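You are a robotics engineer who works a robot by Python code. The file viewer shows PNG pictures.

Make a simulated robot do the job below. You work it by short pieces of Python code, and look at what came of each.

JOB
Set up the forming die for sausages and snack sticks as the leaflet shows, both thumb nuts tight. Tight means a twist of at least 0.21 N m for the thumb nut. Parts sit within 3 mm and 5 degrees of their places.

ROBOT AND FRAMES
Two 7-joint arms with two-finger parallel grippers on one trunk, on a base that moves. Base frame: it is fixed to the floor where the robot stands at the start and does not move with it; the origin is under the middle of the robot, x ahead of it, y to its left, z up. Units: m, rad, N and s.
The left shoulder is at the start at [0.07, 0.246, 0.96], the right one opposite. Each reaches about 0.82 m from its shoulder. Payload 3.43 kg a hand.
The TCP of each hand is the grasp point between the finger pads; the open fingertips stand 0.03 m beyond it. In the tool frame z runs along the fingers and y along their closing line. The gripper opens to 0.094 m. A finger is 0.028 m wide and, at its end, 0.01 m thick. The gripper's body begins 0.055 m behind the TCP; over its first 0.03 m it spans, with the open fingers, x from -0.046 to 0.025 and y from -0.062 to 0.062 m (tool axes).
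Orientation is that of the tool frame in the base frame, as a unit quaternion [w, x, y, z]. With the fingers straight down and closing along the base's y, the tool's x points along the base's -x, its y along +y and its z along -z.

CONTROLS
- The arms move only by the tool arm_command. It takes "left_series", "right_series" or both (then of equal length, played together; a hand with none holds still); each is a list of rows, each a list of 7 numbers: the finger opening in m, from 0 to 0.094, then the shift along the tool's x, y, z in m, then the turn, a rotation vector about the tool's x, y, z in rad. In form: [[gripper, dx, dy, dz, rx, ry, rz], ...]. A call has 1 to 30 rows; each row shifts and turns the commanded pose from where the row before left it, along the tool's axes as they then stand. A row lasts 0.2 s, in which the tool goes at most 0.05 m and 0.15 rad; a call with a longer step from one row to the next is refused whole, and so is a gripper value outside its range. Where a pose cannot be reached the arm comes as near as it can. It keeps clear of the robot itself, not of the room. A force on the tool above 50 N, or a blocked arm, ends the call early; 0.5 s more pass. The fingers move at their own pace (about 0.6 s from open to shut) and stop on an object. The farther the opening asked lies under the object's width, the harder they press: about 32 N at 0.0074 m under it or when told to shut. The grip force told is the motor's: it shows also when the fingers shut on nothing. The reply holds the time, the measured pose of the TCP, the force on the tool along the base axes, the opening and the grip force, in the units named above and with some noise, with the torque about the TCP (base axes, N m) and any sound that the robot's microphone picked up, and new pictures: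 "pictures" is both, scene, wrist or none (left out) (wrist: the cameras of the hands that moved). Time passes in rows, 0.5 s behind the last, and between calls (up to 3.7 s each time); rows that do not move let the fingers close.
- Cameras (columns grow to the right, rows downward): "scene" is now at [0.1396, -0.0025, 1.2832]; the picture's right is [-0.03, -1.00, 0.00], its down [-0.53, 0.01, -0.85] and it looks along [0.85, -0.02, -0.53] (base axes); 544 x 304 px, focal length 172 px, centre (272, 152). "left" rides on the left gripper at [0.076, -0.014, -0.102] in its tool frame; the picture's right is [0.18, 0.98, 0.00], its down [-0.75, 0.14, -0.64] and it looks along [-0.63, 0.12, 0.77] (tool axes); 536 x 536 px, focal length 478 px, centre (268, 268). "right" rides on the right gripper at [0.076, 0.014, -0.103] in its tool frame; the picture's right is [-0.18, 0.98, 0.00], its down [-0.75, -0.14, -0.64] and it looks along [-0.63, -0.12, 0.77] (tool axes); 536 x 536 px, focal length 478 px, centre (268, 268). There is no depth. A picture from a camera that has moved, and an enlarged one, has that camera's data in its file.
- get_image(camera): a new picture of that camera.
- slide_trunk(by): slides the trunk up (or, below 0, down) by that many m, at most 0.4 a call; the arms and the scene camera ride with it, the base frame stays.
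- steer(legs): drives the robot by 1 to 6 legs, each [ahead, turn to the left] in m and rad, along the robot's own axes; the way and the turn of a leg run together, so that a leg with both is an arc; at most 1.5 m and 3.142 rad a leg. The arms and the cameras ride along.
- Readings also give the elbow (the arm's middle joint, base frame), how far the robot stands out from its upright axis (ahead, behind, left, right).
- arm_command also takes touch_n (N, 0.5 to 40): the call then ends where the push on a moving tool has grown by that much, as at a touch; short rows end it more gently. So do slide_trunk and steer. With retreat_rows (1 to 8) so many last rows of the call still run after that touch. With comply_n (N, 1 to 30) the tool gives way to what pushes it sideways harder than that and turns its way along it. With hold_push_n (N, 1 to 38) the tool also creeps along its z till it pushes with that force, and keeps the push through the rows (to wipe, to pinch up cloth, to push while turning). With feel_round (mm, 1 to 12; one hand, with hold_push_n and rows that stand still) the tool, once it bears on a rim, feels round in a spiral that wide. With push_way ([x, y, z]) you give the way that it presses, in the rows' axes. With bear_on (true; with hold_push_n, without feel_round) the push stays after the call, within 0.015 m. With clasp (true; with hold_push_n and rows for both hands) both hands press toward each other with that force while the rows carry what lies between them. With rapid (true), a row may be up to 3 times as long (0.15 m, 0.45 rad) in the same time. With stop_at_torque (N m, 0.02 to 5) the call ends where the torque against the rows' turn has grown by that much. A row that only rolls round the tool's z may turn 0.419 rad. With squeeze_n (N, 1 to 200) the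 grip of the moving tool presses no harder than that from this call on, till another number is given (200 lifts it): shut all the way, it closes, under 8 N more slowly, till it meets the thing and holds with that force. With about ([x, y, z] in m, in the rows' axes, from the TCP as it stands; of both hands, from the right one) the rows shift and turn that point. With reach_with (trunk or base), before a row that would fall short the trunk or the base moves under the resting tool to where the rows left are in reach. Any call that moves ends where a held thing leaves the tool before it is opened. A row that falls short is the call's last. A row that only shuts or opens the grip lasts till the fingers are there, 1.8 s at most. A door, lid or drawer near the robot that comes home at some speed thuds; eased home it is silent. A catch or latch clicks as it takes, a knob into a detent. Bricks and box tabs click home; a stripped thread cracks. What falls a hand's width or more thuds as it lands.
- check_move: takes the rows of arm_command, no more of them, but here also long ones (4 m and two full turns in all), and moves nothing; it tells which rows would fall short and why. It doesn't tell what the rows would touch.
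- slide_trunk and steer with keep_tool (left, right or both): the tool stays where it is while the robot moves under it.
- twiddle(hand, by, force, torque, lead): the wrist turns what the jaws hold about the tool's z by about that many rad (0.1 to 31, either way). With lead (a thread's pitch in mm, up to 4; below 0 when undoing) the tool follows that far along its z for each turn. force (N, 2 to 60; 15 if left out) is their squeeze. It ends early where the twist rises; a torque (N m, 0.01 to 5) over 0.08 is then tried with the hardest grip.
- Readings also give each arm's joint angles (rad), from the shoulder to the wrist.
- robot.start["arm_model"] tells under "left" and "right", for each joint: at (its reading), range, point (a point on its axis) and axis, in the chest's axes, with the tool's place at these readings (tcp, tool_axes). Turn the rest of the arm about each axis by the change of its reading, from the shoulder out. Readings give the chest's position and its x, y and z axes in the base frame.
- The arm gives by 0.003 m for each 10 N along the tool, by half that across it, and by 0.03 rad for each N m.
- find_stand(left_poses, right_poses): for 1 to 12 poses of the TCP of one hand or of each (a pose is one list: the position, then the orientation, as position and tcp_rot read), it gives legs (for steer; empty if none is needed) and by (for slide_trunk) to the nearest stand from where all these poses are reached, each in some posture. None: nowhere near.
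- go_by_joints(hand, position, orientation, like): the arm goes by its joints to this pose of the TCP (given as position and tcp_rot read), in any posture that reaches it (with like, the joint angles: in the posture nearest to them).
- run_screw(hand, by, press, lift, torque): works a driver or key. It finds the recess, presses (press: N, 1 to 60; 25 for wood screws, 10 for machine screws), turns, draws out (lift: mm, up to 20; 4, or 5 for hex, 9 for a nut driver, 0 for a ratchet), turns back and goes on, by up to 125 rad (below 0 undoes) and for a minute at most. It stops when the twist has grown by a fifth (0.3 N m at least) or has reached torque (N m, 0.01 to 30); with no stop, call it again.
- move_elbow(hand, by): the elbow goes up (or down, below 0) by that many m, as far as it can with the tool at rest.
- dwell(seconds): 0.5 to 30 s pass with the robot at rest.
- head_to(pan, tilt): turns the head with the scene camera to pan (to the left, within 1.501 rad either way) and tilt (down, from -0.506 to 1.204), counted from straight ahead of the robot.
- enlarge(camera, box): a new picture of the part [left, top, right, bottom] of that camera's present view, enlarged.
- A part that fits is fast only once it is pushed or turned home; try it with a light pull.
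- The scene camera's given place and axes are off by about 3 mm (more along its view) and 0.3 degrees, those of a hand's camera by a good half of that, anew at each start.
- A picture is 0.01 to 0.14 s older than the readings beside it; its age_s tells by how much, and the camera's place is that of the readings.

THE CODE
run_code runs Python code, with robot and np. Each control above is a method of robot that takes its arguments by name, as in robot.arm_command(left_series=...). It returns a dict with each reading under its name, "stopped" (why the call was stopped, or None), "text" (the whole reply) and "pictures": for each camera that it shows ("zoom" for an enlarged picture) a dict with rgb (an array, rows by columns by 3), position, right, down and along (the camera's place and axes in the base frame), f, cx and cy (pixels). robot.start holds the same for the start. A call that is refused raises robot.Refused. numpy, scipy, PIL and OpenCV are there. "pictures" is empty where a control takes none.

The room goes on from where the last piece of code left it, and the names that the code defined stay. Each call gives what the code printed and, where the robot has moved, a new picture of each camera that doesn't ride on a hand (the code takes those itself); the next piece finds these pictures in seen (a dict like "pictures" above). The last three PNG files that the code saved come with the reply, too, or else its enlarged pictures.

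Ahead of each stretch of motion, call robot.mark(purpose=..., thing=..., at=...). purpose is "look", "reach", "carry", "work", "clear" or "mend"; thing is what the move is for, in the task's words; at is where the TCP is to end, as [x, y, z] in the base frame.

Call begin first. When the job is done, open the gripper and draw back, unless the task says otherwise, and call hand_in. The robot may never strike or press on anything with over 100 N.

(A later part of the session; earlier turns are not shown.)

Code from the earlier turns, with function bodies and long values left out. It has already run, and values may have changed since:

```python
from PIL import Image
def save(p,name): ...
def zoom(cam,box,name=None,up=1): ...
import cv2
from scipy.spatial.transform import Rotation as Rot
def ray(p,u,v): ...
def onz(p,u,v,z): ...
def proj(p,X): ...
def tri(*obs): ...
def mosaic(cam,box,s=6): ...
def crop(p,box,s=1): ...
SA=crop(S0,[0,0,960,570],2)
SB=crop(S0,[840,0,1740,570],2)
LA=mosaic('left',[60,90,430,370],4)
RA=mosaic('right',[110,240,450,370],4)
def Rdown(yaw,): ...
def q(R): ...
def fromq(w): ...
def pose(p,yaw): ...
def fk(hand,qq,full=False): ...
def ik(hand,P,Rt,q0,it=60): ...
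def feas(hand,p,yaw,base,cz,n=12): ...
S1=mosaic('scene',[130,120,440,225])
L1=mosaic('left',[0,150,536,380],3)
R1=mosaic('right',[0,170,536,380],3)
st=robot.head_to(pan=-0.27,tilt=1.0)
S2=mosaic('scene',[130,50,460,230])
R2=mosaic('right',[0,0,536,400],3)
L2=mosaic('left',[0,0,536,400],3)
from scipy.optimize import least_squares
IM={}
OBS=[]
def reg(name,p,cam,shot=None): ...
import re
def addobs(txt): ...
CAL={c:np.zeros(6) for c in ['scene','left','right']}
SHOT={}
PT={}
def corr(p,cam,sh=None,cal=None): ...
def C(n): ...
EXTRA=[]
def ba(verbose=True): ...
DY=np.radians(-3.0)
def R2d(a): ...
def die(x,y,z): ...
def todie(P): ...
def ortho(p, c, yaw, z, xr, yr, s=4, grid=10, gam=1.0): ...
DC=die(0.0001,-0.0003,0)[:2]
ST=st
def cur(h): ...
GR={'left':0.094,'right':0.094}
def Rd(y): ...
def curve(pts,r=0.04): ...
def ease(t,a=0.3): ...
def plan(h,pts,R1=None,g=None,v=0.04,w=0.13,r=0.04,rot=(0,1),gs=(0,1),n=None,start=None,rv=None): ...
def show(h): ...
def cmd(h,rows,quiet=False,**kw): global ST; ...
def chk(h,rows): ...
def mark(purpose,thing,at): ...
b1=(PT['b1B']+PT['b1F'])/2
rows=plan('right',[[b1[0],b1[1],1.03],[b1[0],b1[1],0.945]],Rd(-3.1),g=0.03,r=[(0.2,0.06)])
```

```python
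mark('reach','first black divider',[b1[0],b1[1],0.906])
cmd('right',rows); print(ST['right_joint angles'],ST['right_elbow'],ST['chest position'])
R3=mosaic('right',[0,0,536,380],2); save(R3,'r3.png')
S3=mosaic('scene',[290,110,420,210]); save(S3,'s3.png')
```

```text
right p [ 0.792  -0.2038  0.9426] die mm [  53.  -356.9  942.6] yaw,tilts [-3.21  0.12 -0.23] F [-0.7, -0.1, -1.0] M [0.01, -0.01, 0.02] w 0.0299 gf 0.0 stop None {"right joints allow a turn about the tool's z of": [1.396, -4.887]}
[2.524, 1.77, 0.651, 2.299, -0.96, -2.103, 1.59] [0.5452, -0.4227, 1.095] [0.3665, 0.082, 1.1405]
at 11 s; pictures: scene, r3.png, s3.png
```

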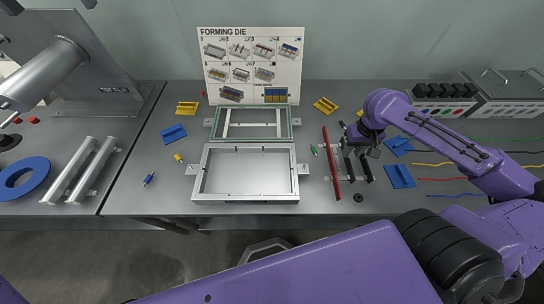

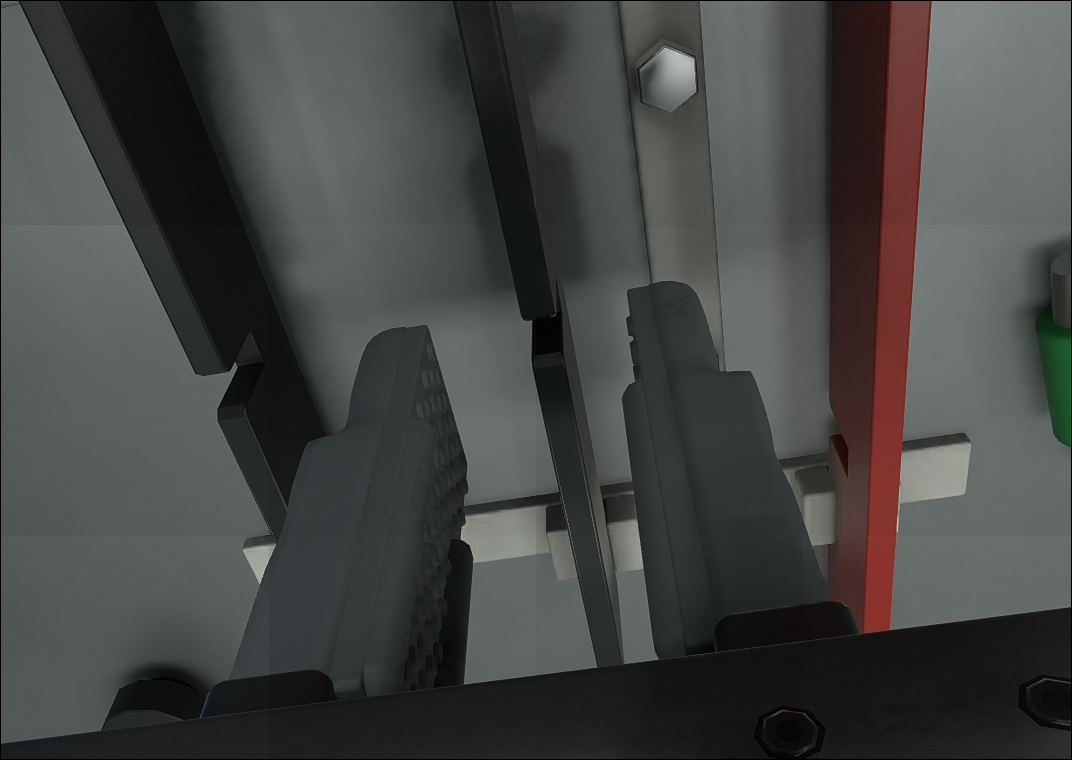

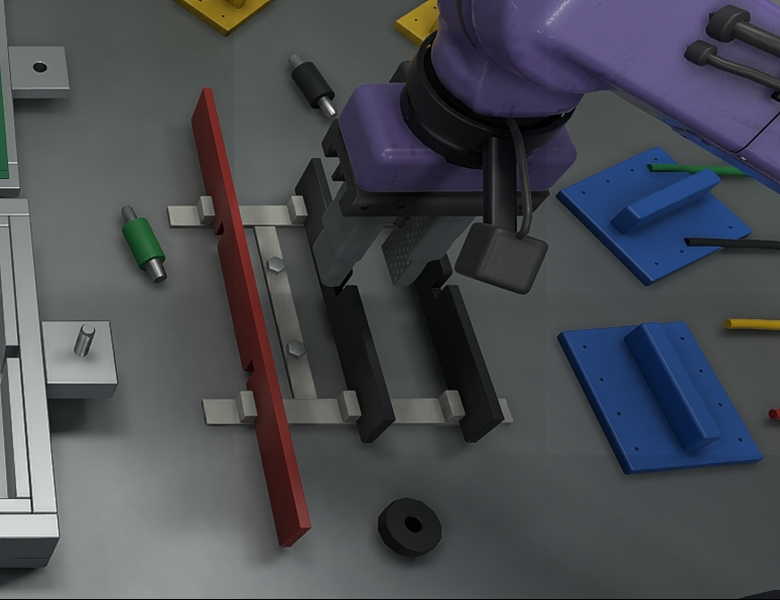

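```python
def camtool(p,pos,R):
    A=np.array([p['right'],p['down'],p['along']]).T
    return R.inv().apply(np.array(p['position'])-pos),R.inv().as_matrix()@A
g=robot.get_image(camera='right'); print(g.keys(), g['text'])
for i in range(3):
    g=robot.get_image(camera='right')['pictures']['right']; print(g['position'],g['along'])
print(camtool(R3,*cur('right')))
print(camtool(RA,np.array(robot.start['right_position']),fromq(robot.start['right_tcp_rot'])))
print(camtool(R2,np.array(st['right_position']),fromq(st['right_tcp_rot'])))
print(ST['right_tcp_rot'],ST['right_position'])
reg('R3',R3,'right')
for n,uv in dict(n1=(538,318),n2=(549,364),m1=(209,373),m2=(231,417)).items(): print(n,onz(C('R3'),*uv,0.8975))
print(proj(C('R3'),PT['boltF']))
Image.fromarray(ortho(C('S2'),b1,np.radians(-3.1),0.8975,[-160,160],[-75,75],4,gam=0.6)).save('o1.png')
Image.fromarray(ortho(C('R3'),b1,np.radians(-3.1),0.8975,[-60,100],[-75,75],6,gam=0.6)).save('o2.png')
```

```text
dict_keys(['stopped', 'text', 'taken', 'pictures']) taken
[ 0.7169 -0.1859  1.046 ] [ 0.6221 -0.1551 -0.7674]
[ 0.7169 -0.1859  1.046 ] [ 0.6221 -0.1551 -0.7674]
[ 0.7169 -0.1859  1.046 ] [ 0.6221 -0.1551 -0.7674]
(array([ 0.0762,  0.0133, -0.1033]), array([[-0.1826, -0.7538, -0.6313],
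       [ 0.9832, -0.1402, -0.1169],
       [-0.0003, -0.6421,  0.7667]]))
(array([ 0.0751,  0.0148, -0.1035]), array([[-0.1834, -0.7546, -0.6299],
       [ 0.983 , -0.1393, -0.1194],
       [ 0.0022, -0.6412,  0.7673]]))
(array([ 0.075 ,  0.0138, -0.1024]), array([[-0.1866, -0.7529, -0.6311],
       [ 0.9824, -0.143 , -0.1199],
       [ 0.0001, -0.6424,  0.7664]]))
[-0.001, 0.028, 1.0, -0.002] [0.792, -0.2038, 0.9426]
n1 [ 0.788  -0.2035  0.8975]
n2 [ 0.7973 -0.2038  0.8975]
m1 [ 0.7845 -0.2638  0.8975]
m2 [ 0.7941 -0.264   0.8975]
[676.046   83.9437]
at 11 s; pictures: o1.png, o2.png
```

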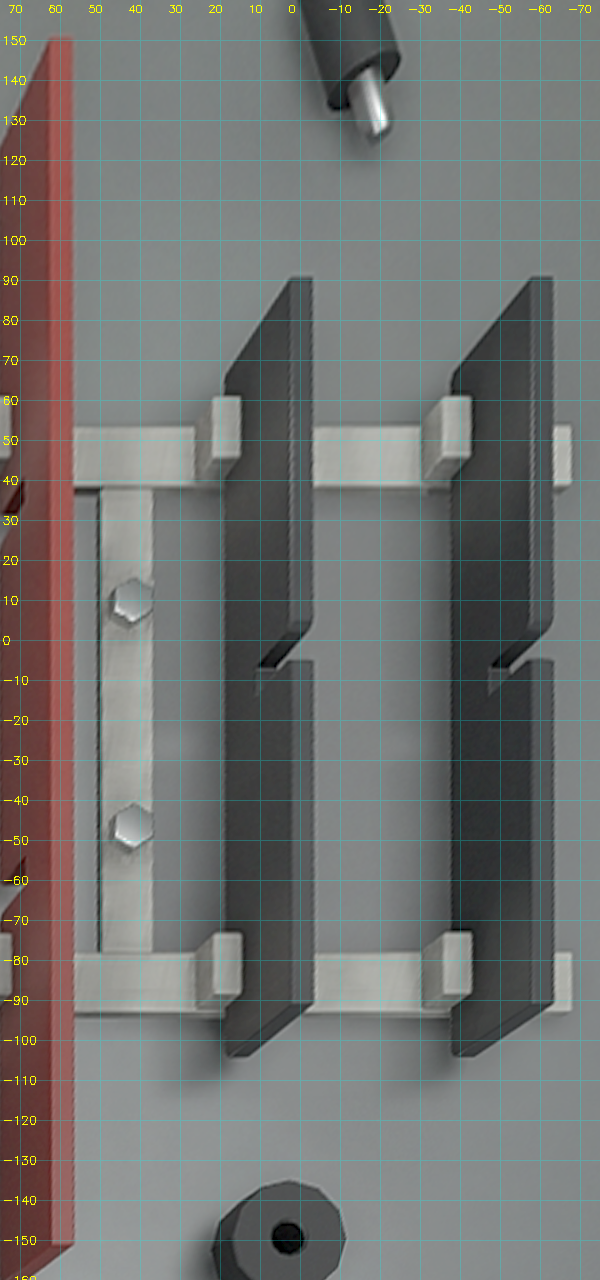

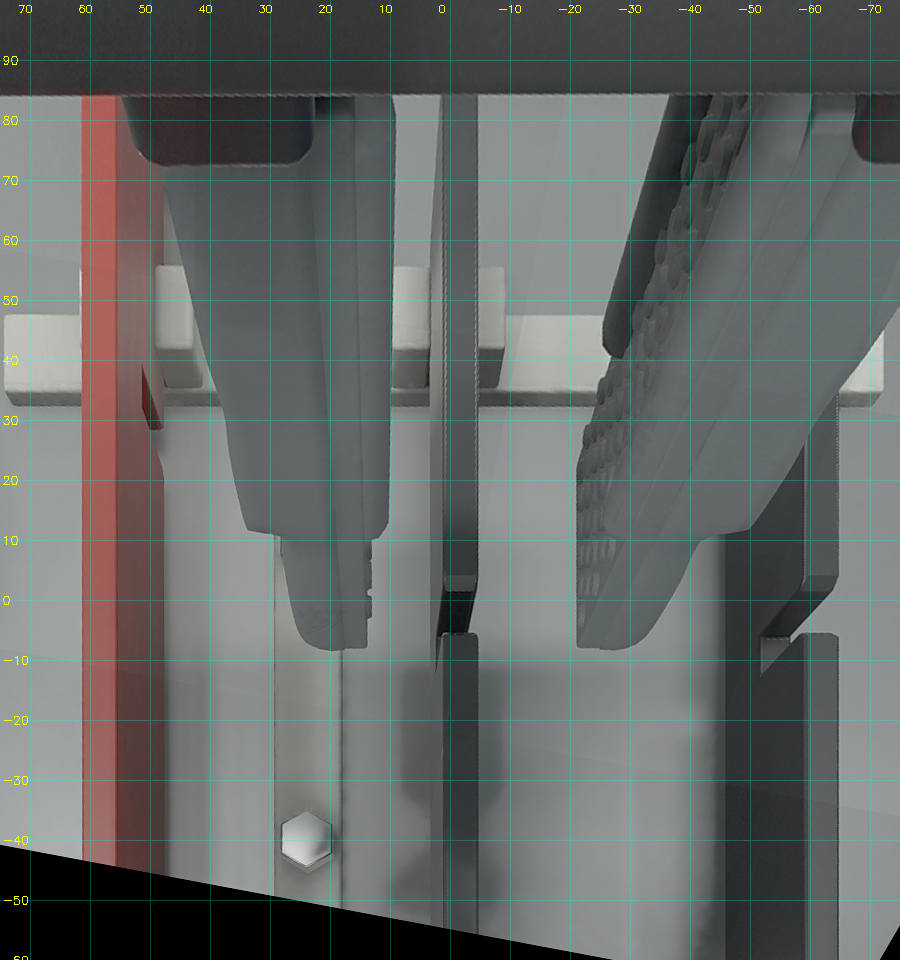

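```python
CT={'left':[],'right':[]}
def addct(h,p,s): CT[h].append(camtool(p,np.array(s[h+'_position']),fromq(s[h+'_tcp_rot'])))
addct('right',R3,ST);addct('right',RA,robot.start);addct('right',R2,st)
addct('left',LA,robot.start);addct('left',L2,st)
CT['right'].append(camtool(R1,np.array([0.3891,-0.1706,1.2957]),fromq([0.0,-0.001,1.0,0.001])))
CT['left'].append(camtool(L1,np.array([0.5444,0.2201,1.3471]),fromq([0.001,0.001,1.0,0.0])))
def img(c): return robot.get_image(camera=c)['pictures'][c]
addct('left',img('left'),ST)
def ctm(h):
    t=np.mean([c[0] for c in CT[h]]+[{'left':[0.076,-0.014,-0.102],'right':[0.076,0.014,-0.103]}[h]]*3,0)
    return t,Rot.from_matrix([c[1] for c in CT[h]]).mean()
def toolfrom(h,p):
    t,A=ctm(h); R=Rot.from_matrix(np.array([p['right'],p['down'],p['along']]).T)*A.inv()
    return np.array(p['position'])-R.apply(t),R
def intool(h,p,cal=None):
    t,A=ctm(h);P=dict(p);P['position']=t;P['right'],P['down'],P['along']=A.as_matrix().T
    return corr(P,h,None,cal)
POSE={}
def upd():
    for h in ['left','right']:
        p=img(h)
        if h+'_position' in ST: addct(h,p,ST)
        POSE[h]=toolfrom(h,p)
for h in CT: POSE[h]=toolfrom(h,img(h))
def cur(h): return POSE[h][0].copy(),POSE[h][1]
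def cmd(h,rows,quiet=False,**kw):
    global ST
    for i in range(0,len(rows),30):
        ST=robot.arm_command(**{h+'_series':rows[i:i+30]},**kw)
        if ST['stopped']: break
    GR[h]=rows[-1][0]; upd()
    if not quiet: show(h)
    return ST
FING={'right':[(R3,427,326,-1,0.0299),(R3,627,290,1,0.0299),(R2,350,539,-1,0.094),(R2,1261,377,1,0.094)],'left':[]}
def fing(h,cal=None,ret=False):
    A=[];b=[]
    for p,u,v,s,w in FING[h]:
        o,d=ray(intool(h,p,cal),u,v);M=np.eye(3)-np.outer(d,d)
        A.append(M@np.diag([1,s,1]));b.append(M@(o-[0,s*w/2,0]))
    A=np.vstack(A);b=np.concatenate(b);x=np.linalg.lstsq(A,b,rcond=None)[0]
    return (x,(A@x-b)) if ret else (A@x-b)/0.00025
print(fing('right',ret=True))
EXTRA[:]=[lambda c,P: fing('right',c['right'])]
for n,xy,uv in [('n1',(-4.8,-0.3),(538,318)),('n2',(4.6,-0.3),(549,365)),('m1',(-4.7,-60.5),(209,373)),('m2',(4.7,-60.5),(231,417))]:
    W=np.r_[b1[:2]+R2d(np.radians(-3.1))@np.array(xy)/1000,0.8975]
    OBS.append((n,'S2',*proj(C('S2'),W)));OBS.append((n,'R3',*uv))
addobs('boltF: R3(668,78)')
addobs('rackBL: R3(965,494), R2(477,219), R1(1069,439), S2(1129,565), S1(956,318)')
ba(False)
print(fing('right',ret=True))
for n in ['n1','n2','m1','m2','b1F','b1B','b2F','b2B','dFL','dFR','dBL','dBR','studL','studR']: print(n,PT[n],todie(PT[n]))
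show('right');print(ctm('right')[0],SHOT['R3'])
```

```text
(array([0.0124, 0.0012, 0.0319]), array([ 0.0002, -0.0004,  0.    , -0.    , -0.    , -0.    ,  0.0001, -0.    ,  0.0001, -0.0003, -0.0003, -0.    ]))
rms 0.8197479825939722 [(1.8, 'dBL', 'SA'), (1.9, 'dBL', 'S2'), (1.9, 'studL', 'SA'), (2.0, 'b1F', 'S1'), (2.2, 'studL', 'S1'), (2.4, 'bLh4', 'SA')]
scene [-0.0034  0.0019 -0.0012 -0.0011 -0.0039  0.0055]
left [-0.0007 -0.0022 -0.0013 -0.0002 -0.0006 -0.0006]
right [ 0.0029 -0.0013  0.002  -0.0002 -0.0007 -0.0047]
(array([0.0132, 0.0008, 0.0303]), array([ 0.0001, -0.    ,  0.0001, -0.    , -0.    , -0.    ,  0.0001,  0.    ,  0.    , -0.0002,  0.    , -0.0001]))
n1 [ 0.7885 -0.2038  0.8968] [ 0.0495 -0.3571  0.8968]
n2 [ 0.7976 -0.204   0.8974] [ 0.0586 -0.3568  0.8974]
m1 [ 0.7859 -0.2654  0.8948] [ 0.0501 -0.4188  0.8948]
m2 [ 0.795  -0.2651  0.8959] [ 0.0592 -0.418   0.8959]
b1F [ 0.7022 -0.1981  0.8978] [-0.0371 -0.3559  0.8978]
b1B [ 0.8836 -0.2087  0.8969] [ 0.1447 -0.357   0.8969]
b2F [ 0.6993 -0.2584  0.897 ] [-0.0367 -0.4163  0.897 ]
b2B [ 0.8801 -0.2684  0.8971] [ 0.1443 -0.4168  0.8971]
dFL [0.6619 0.3245 0.9109] [-0.1046  0.1638  0.9109]
dFR [ 0.6435 -0.0047  0.912 ] [-0.1057 -0.1659  0.912 ]
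dBL [0.8697 0.3136 0.9111] [0.1035 0.1639 0.9111]
dBR [ 0.8529 -0.0156  0.9104] [ 0.1039 -0.1658  0.9104]
studL [0.7674 0.3403 0.9364] [-0.0001  0.1851  0.9364]
studR [ 0.7477 -0.0316  0.9353] [-0.0003 -0.1873  0.9353]
right p [ 0.7916 -0.2042  0.943 ] die mm [  52.6 -357.3  943. ] yaw,tilts [-3.12  0.11 -0.16] F [-0.7, -0.1, -1.0] M [0.01, -0.01, 0.02] w 0.0299 gf 0.0 stop None {"right joints allow a turn about the tool's z of": [1.396, -4.887]}
[ 0.0758  0.0139 -0.1029] [-0.0001  0.0001  0.      0.0002  0.0001  0.    ]
at 11 s; pictures: none, as the robot has not moved
```

```python
def setdie():
    global DC
    DC=np.mean([PT[n][:2] for n in ['dFL','dFR','dBL','dBR','studL','studR']],0); print('DC',DC)
setdie()
def go(h,pts,R1=None,g=None,hold=0,kw={},**k):
    rows=plan(h,pts,R1,g,**k); rows+= [[rows[-1][0],0,0,0,0,0,0]]*hold
    return cmd(h,rows,**kw)
def grip(h,g,**kw): return cmd(h,[[g,0,0,0,0,0,0]],**kw)
b1=(PT['b1B']+PT['b1F']+PT['n1']+PT['n2'])/4
mark('reach','first black divider',[b1[0],b1[1],0.904])
go('right',[[b1[0],b1[1],0.904]],Rd(-3.1),g=0.018,v=0.015)
grip('right',0.0)
R4=mosaic('right',[100,0,436,380],2); save(R4,'r3.png')
P=intool('right',R4)
```

```text
DC [0.7572 0.1544]
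right p [ 0.7927 -0.2021  0.9048] die mm [  54.1 -354.1  904.8] yaw,tilts [-3.08 -0.27  0.24] F [-0.5, -0.1, 0.0] M [0.0, -0.04, -0.01] w 0.0169 gf 0.1 stop None {"right joints allow a turn about the tool's z of": [1.396, -4.712]}
right p [ 0.7936 -0.2035  0.9045] die mm [  55.1 -355.5  904.5] yaw,tilts [-3.12 -0.36  0.  ] F [-0.2, -3.1, 0.4] M [-0.11, -0.01, -0.01] w 0.006 gf 32.0 stop None {'left_mean force': [0.18, -0.13, 0.05], 'right_mean force': [0.31, -2.27, 0.36], "right joints allow a turn about the tool's z of": [1.396, -4.712]}
at 13 s; pictures: scene, r3.png
```

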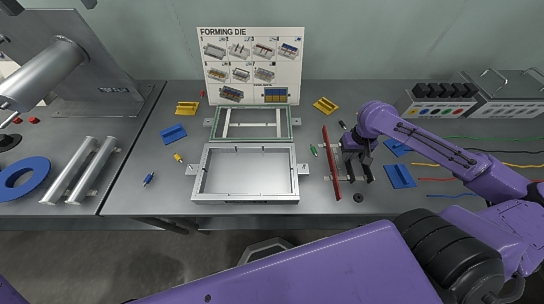

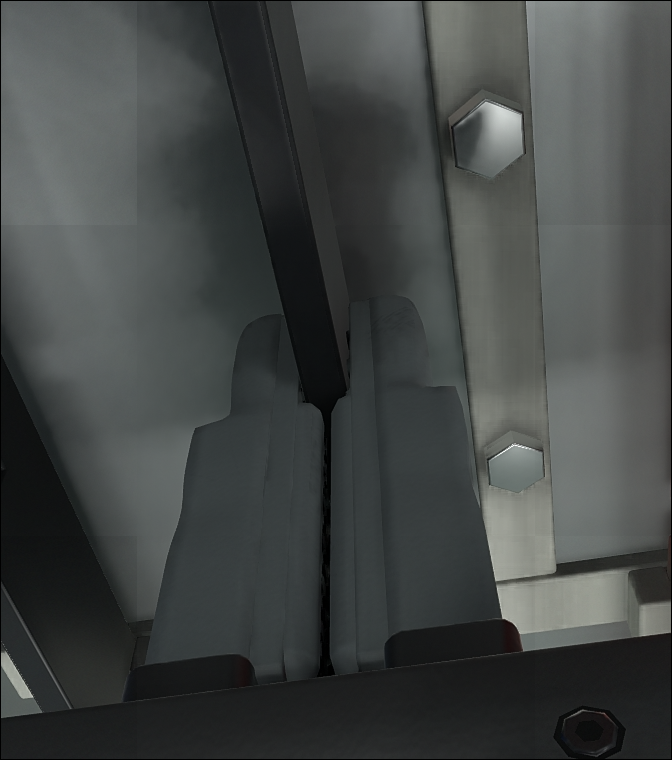

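```python
reg('R4',R4,'right'); addobs('boltF: R4(488,139)\nboltB: R4(516,468)')
HELD={}
def take(h,c,yaw):
    p,R=cur(h); HELD[h]=(R.inv().apply(np.array(c)-p),R.inv()*Rot.from_euler('z',yaw,degrees=True)); print('held',HELD[h][0])
def toolfor(h,c,yaw):
    t,Q=HELD[h]; R=Rot.from_euler('z',yaw,degrees=True)*Q.inv(); return np.array(c)-R.apply(t),R
def heldpose(h):
    p,R=cur(h);t,Q=HELD[h]; return p+R.apply(t),R*Q
def showheld(h):
    c,Q=heldpose(h); print('part in die mm',(todie(c)*1000).round(1),(Rot.from_euler('z',-DY)*Q).as_euler('zyx',degrees=True).round(2))
def boxlines(c,Q,lo,hi):
    V=np.array([[x,y,z] for x in (lo[0],hi[0]) for y in (lo[1],hi[1]) for z in (lo[2],hi[2])]);W=c+Q.apply(V)
    return [(W[i],W[j]) for i in range(8) for j in range(i) if bin(i^j).count('1')==1]
def dielines():
    L=[]
    def poly(P,z=0.911): 
        for a,b in zip(P,P[1:]+P[:1]): L.append((die(a[0]/1e3,a[1]/1e3,z),die(b[0]/1e3,b[1]/1e3,z)))
    def rect(x0,x1,y0,y1,z=0.911): poly([(x0,y0),(x1,y0),(x1,y1),(x0,y1)],z)
    rect(-104.5,104.5,-164.6,164.6)
    for s in (1,-1):
        for y0,y1 in [(-152.4,-53.2),(-45.2,45.2),(53.2,152.4)]: rect(s*84.3,s*92.3,y0,y1)
        for x0,x1 in [(-84.3,-4),(4,84.3)]: rect(x0,x1,s*144.5,s*152.4)
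    return L
def draw(p,sets,name,s=1,gam=1):
    P=crop(p,[0,0,p['rgb'].shape[1],p['rgb'].shape[0]],s); im=(255*(P['rgb']/255.)**gam).astype(np.uint8); ov=im.copy()
    for L,col in sets:
        for a,b in L:
            da,db=(a-P['position'])@P['along'],(b-P['position'])@P['along']
            if max(da,db)<0.02: continue
            if da<0.02: a=a+(b-a)*(0.02-da)/(db-da)
            elif db<0.02: b=b+(a-b)*(0.02-db)/(da-db)
            cv2.line(ov,tuple(((proj(P,a)-.5)*16).astype(int)),tuple(((proj(P,b)-.5)*16).astype(int)),col,1,cv2.LINE_AA,4)
    im=cv2.addWeighted(im,0.45,ov,0.55,0)
    if name: Image.fromarray(im).save(name)
    return im
take('right',[b1[0],b1[1],0.8657],-3.2)   # origin: middle of the lower edge
p,R=toolfor('right',die(0,0.0492,0.917),-3.0); p0=cur('right')[0]
mark('carry','first black divider',toolfor('right',die(0,0.0492,0.8765),-3.0)[0])
go('right',[[p0[0],p0[1],1.005],[p[0],p[1],1.005],p],R,r=[(0.06,0.06),(0.08,0.04)],hold=1)
showheld('right')
R5=mosaic('right',[0,0,536,380],3); S5=mosaic('scene',[180,130,320,210])
c,Q=heldpose('right');BL=boxlines(c,Q,[-.0907,-.003,0],[.0907,.003,.0316])
draw(corr(R5,'right'),[(dielines(),(255,255,0)),(BL,(255,0,0))],'r3.png',gam=.7)
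draw(corr(S5,'scene',SHOT['S2']),[(dielines(),(255,255,0)),(BL,(255,0,0))],'s3.png',2,gam=.7)
```

```text
held [ 0.0008 -0.0002  0.0388]
right p [0.7616 0.2063 0.9589] die mm [  1.7  52.  958.9] yaw,tilts [-3.03 -0.33  0.14] F [-0.8, -0.3, -1.3] M [-0.02, -0.02, -0.02] w 0.006 gf 31.5 stop None {"right joints allow a turn about the tool's z of": [1.571, -5.934]}
part in die mm [  1.2  51.9 920.1] [-0.12  0.04  0.14]
at 18 s; pictures: scene, r3.png, s3.png
```

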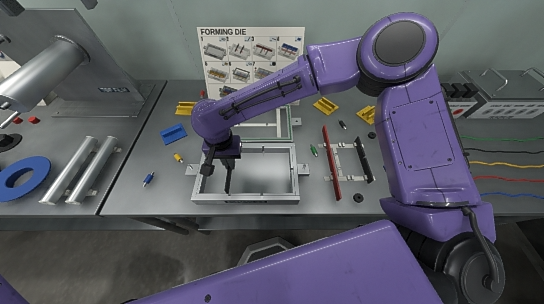

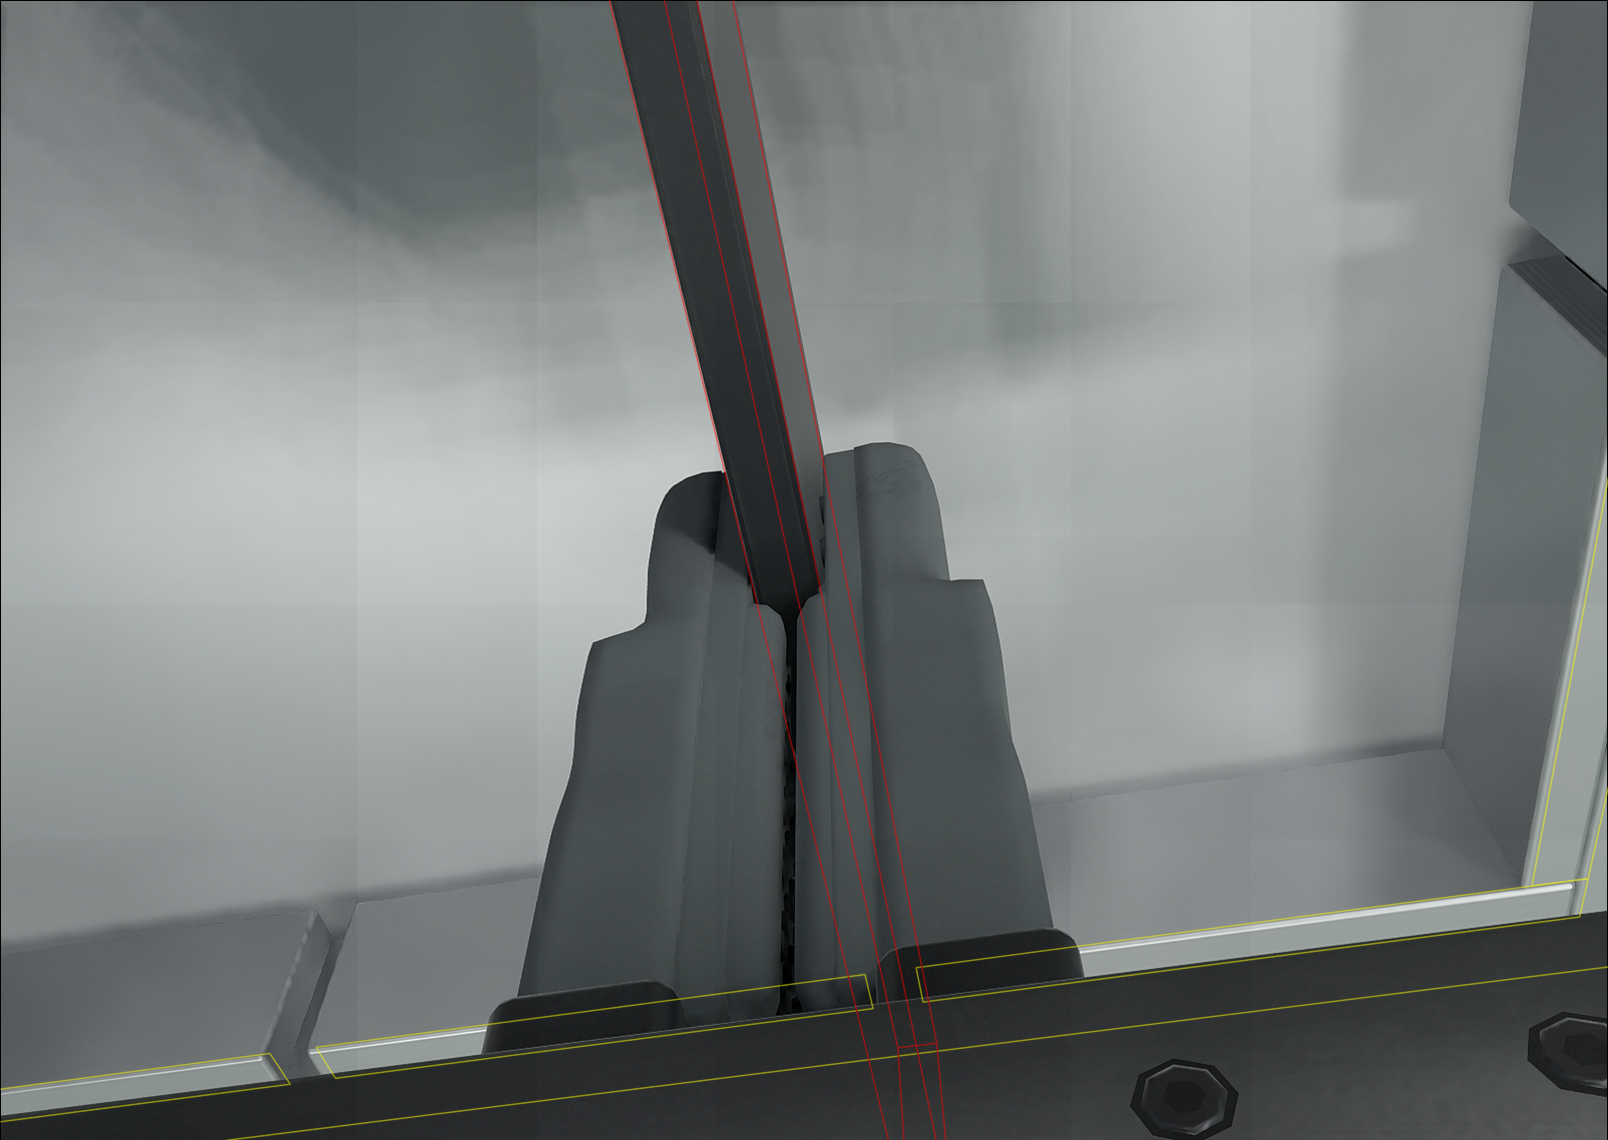

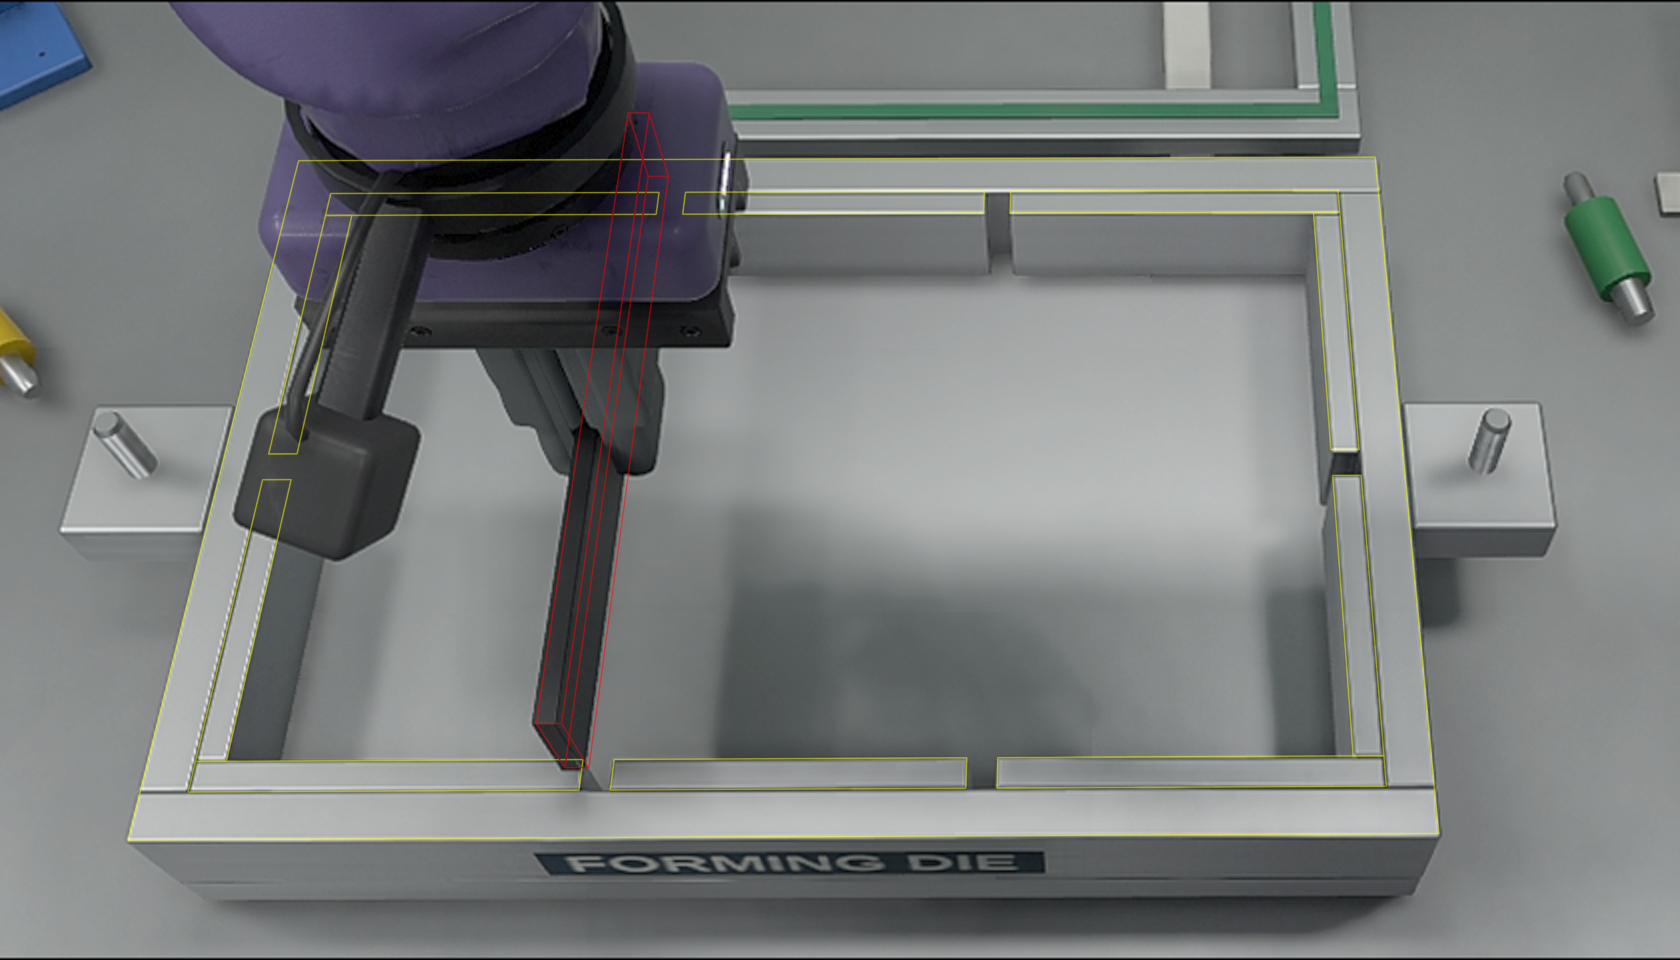

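```python
def dvec(x,y,z): return np.r_[R2d(DY)@[x,y],z]/1000
def moveheld(h,target,yaw,bias=(0,0,0),**k):
    p,R=toolfor(h,np.array(target)-dvec(*bias),yaw); go(h,[p],R,**k); showheld(h)
def look(h,box,bias=(0,0,0),extra=[],sbox=[180,130,320,210],hs=2,ss=1.5,gam=.7):
    global HP,SP
    HP=mosaic(h,[0,0,536,380],hs); SP=mosaic('scene',sbox)
    c,Q=heldpose(h);c=c+dvec(*bias);BL=sum([boxlines(c,Q,*b) for b in box],[])
    P=corr(HP,h);P['position']=P['position']+dvec(*bias)
    draw(P,[(dielines()+extra,(255,255,0)),(BL,(255,0,255))],'h.png',gam=gam)
    draw(corr(SP,'scene',SHOT['S2']),[(dielines()+extra,(255,255,0)),(BL,(255,0,255))],'s.png',ss,gam=gam)
BDIV=[([-.0907,-.003,0],[.0907,.003,.0316])]
bias=(-0.3,0.9,0)
moveheld('right',die(0,0.0492,0.9130),-3.0,bias,v=0.005,hold=1)
look('right',BDIV,bias)
```

```text
right p [0.761  0.2021 0.9516] die mm [  1.3  47.8 951.6] yaw,tilts [-3.13 -0.37  0.11] F [-0.4, -1.3, -0.8] M [0.01, 0.03, -0.03] w 0.006 gf 32.6 stop None {"right joints allow a turn about the tool's z of": [1.571, -5.934]}
part in die mm [  0.8  47.7 912.8] [-0.21 -0.    0.11]
at 18 s; pictures: scene, h.png, s.png
```

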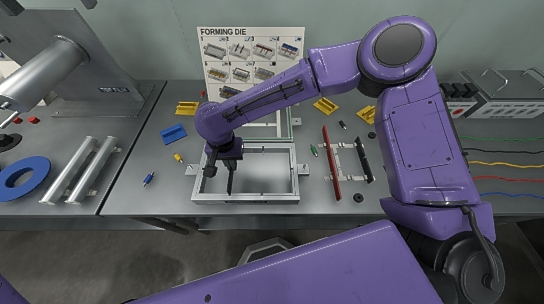

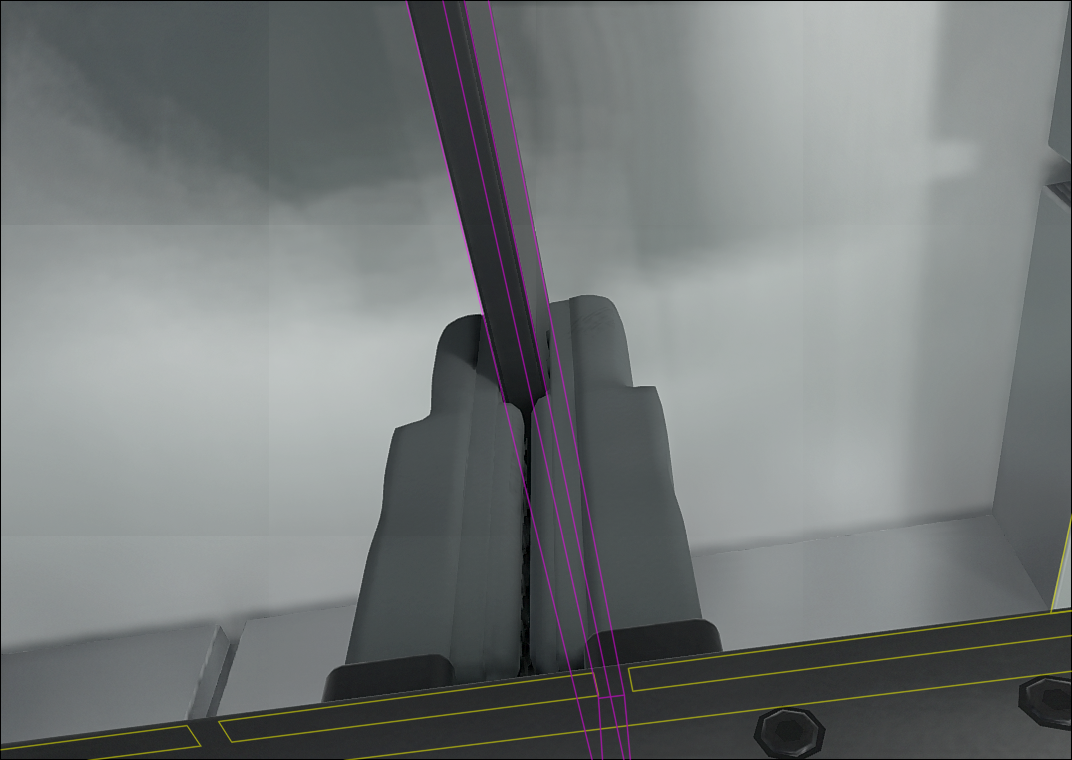

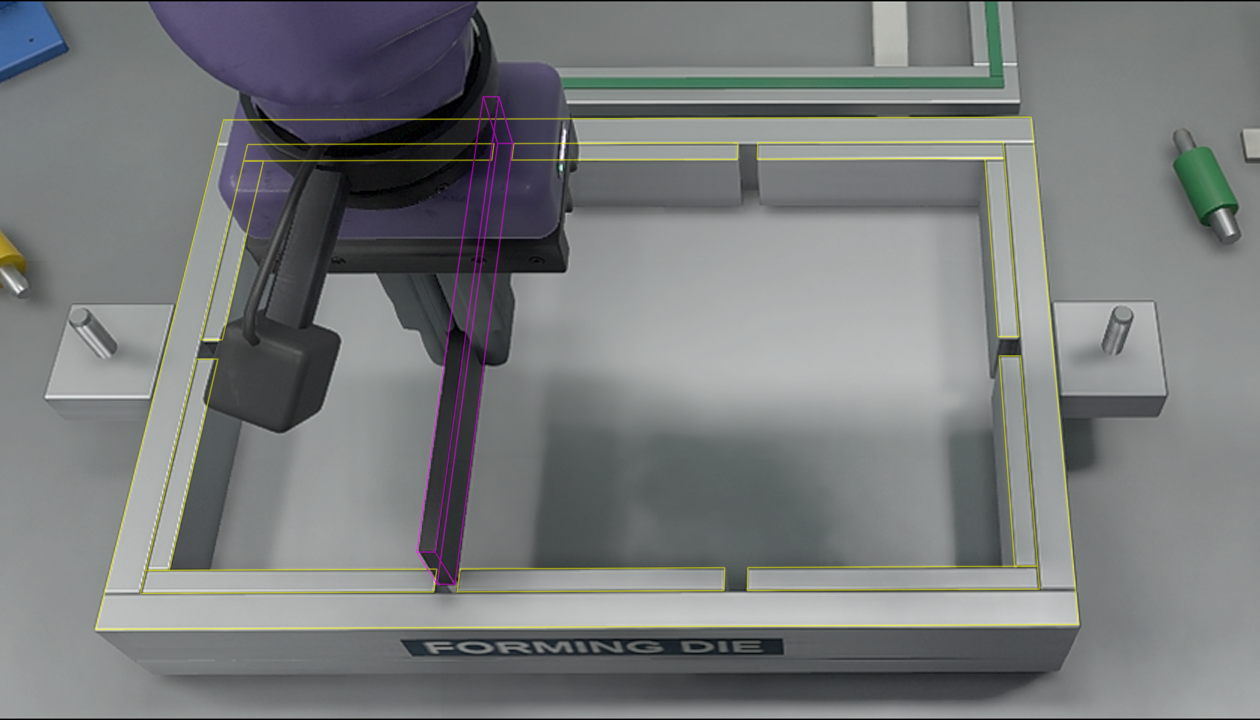

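```python
def insert(h,target,yaw,bias=(0,0,0),first=0.001,over=0.002,touch=5,v=0.005,**kw):
    p,R=toolfor(h,np.array(target)-dvec(*bias),yaw);p0,R0=cur(h)
    p1=np.array([p[0],p[1],p0[2]-first])
    rows=plan(h,[p1],R,n=1)+plan(h,[p-[0,0,over]],R,v=v,start=(p1,R))
    cmd(h,rows,touch_n=touch,**kw);showheld(h)
insert('right',die(0,0.0492,0.8765),-3.0,bias)
look('right',BDIV,bias)
```

```text
right p [0.7623 0.203  0.9166] die mm [  2.5  48.8 916.6] yaw,tilts [-2.7 -0.4 -0.2] F [-0.7, 0.3, 0.6] M [0.0, -0.02, -0.07] w 0.006 gf 31.8 stop stopped in row 12 (right hand): the force on the tool changed by as much as was asked; the commanded pose now lies on the row's line, as far along as the tool got {"right joints allow a turn about the tool's z of": [1.571, -5.76], 'stopped in row 12 (right hand)': "the force on the tool changed by as much as was asked; the commanded pose now lies on the row's line, as far along as the tool got"}
part in die mm [  2.   48.4 877.8] [ 0.22 -0.05 -0.21]
at 21 s; pictures: scene, h.png, s.png
```

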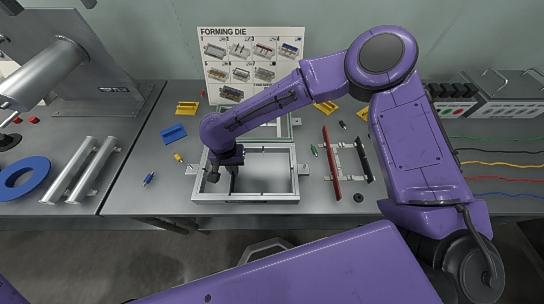

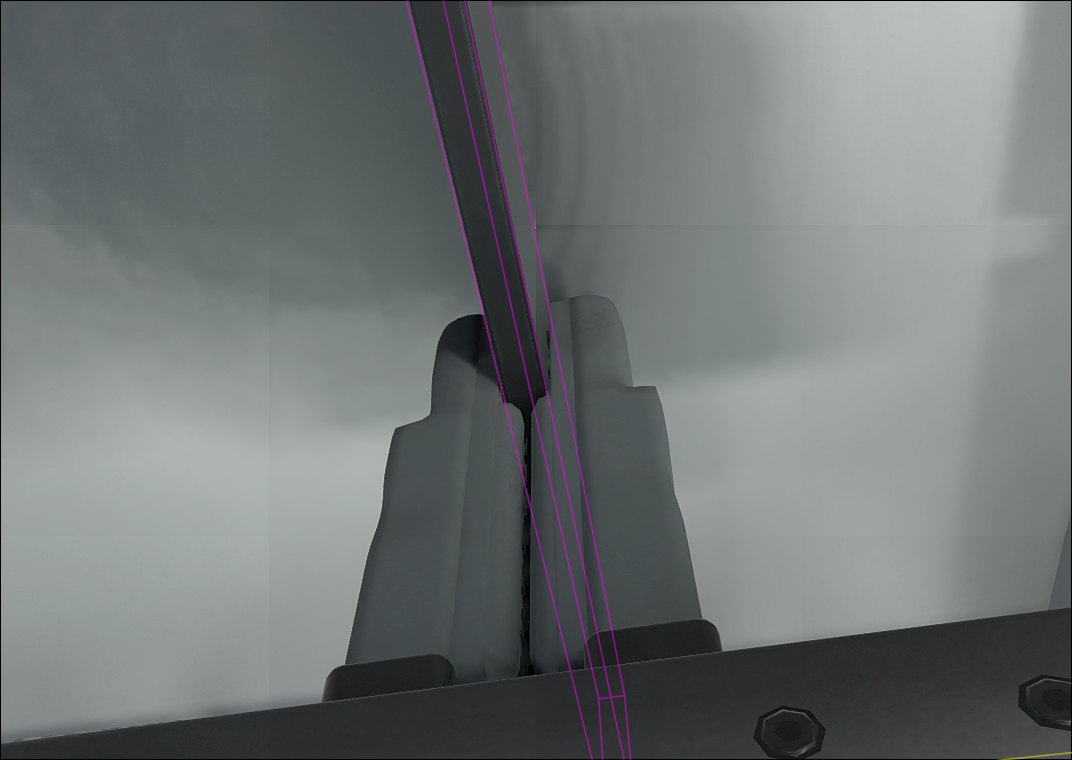

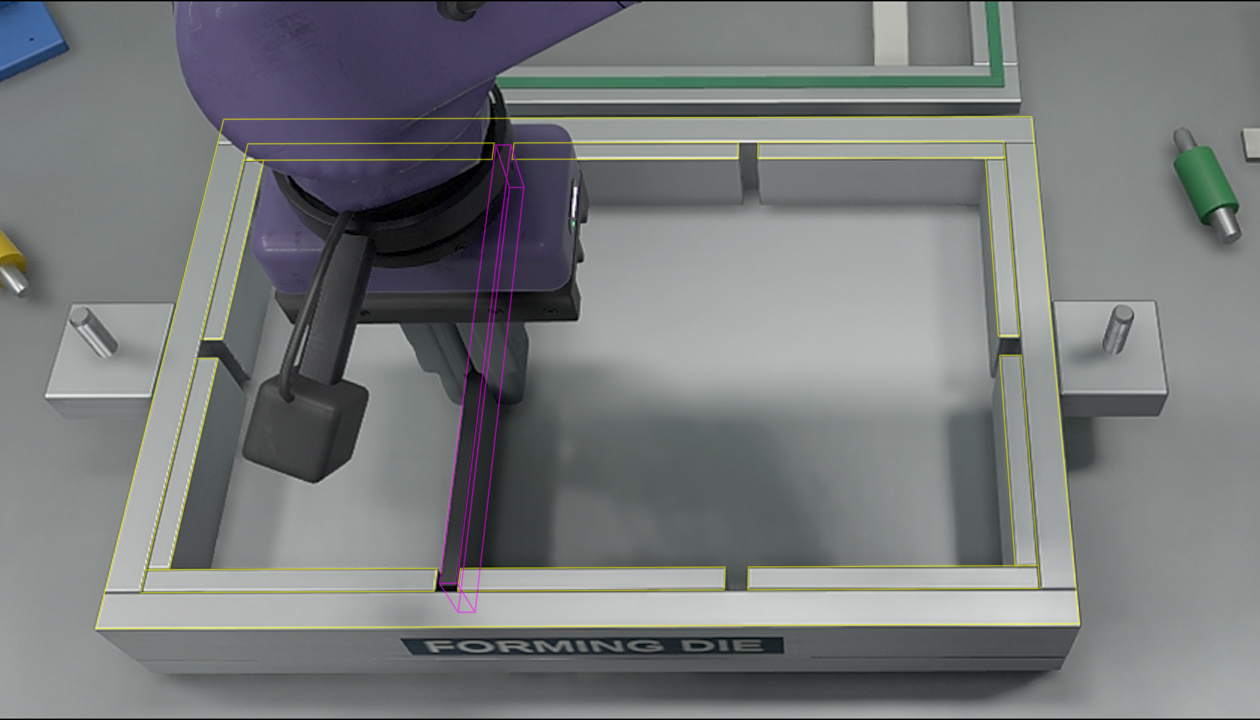

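```python
def nudge(h,d,dyaw=0,g=None,n=1,hold=0,**kw):
    p,R=cur(h); return go(h,[p+dvec(*d)],Rot.from_euler('z',dyaw,degrees=True)*R,g=g,n=n,hold=hold,kw=kw)
nudge('right',(-1.5,0,0.2)); showheld('right')
b2=(PT['b2B']+PT['b2F'])/2
mark('clear','first black divider',cur('right')[0]+[0,0,0.06])
grip('right',0.02)
mark('reach','second black divider',[b2[0],b2[1],0.9045])
p0=cur('right')[0]
go('right',[[p0[0],p0[1],0.995],[b2[0],b2[1]+0.002,0.995],[b2[0],b2[1]+0.002,0.94]],Rd(-3.15),g=0.03,r=[(0.05,0.06),(0.08,0.05)],hold=1)
R6=mosaic('right',[0,0,536,380],2); S6=mosaic('scene',[180,130,320,210])
Image.fromarray(ortho(corr(R6,'right'),b2,np.radians(-3.15),0.8973,[-60,100],[-75,75],5,gam=0.6)).save('o2.png')
Image.fromarray(ortho(corr(S6,'scene',SHOT['S2']),DC,DY,0.909,[-110,110],[-170,170],4,gam=0.6)).save('o1.png')
```

```text
right p [0.7609 0.2029 0.9179] die mm [  1.1  48.7 917.9] yaw,tilts [-2.89 -0.43 -0.18] F [0.6, 2.7, -0.5] M [0.07, -0.1, -0.14] w 0.006 gf 32.3 stop None {"right joints allow a turn about the tool's z of": [1.571, -5.76]}
part in die mm [  0.6  48.4 879.1] [ 0.03 -0.08 -0.17]
right p [0.7587 0.2011 0.917 ] die mm [ -0.9  46.7 917. ] yaw,tilts [-2.89 -0.3  -0.14] F [0.3, 0.1, 0.0] M [0.0, -0.02, -0.02] w 0.0197 gf 0.0 stop None {'left_mean force': [-0.11, -0.08, 0.08], 'right_mean force': [0.89, 0.56, 0.64], "right joints allow a turn about the tool's z of": [1.571, -5.76]}
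right p [ 0.7926 -0.2613  0.9405] die mm [  57.1 -413.3  940.5] yaw,tilts [-2.95  0.36 -0.1 ] F [0.4, -0.2, -0.1] M [0.02, 0.01, 0.0] w 0.0287 gf 0.0 stop None {"right joints allow a turn about the tool's z of": [1.571, -4.887]}
at 27 s; pictures: scene, o2.png, o1.png
```

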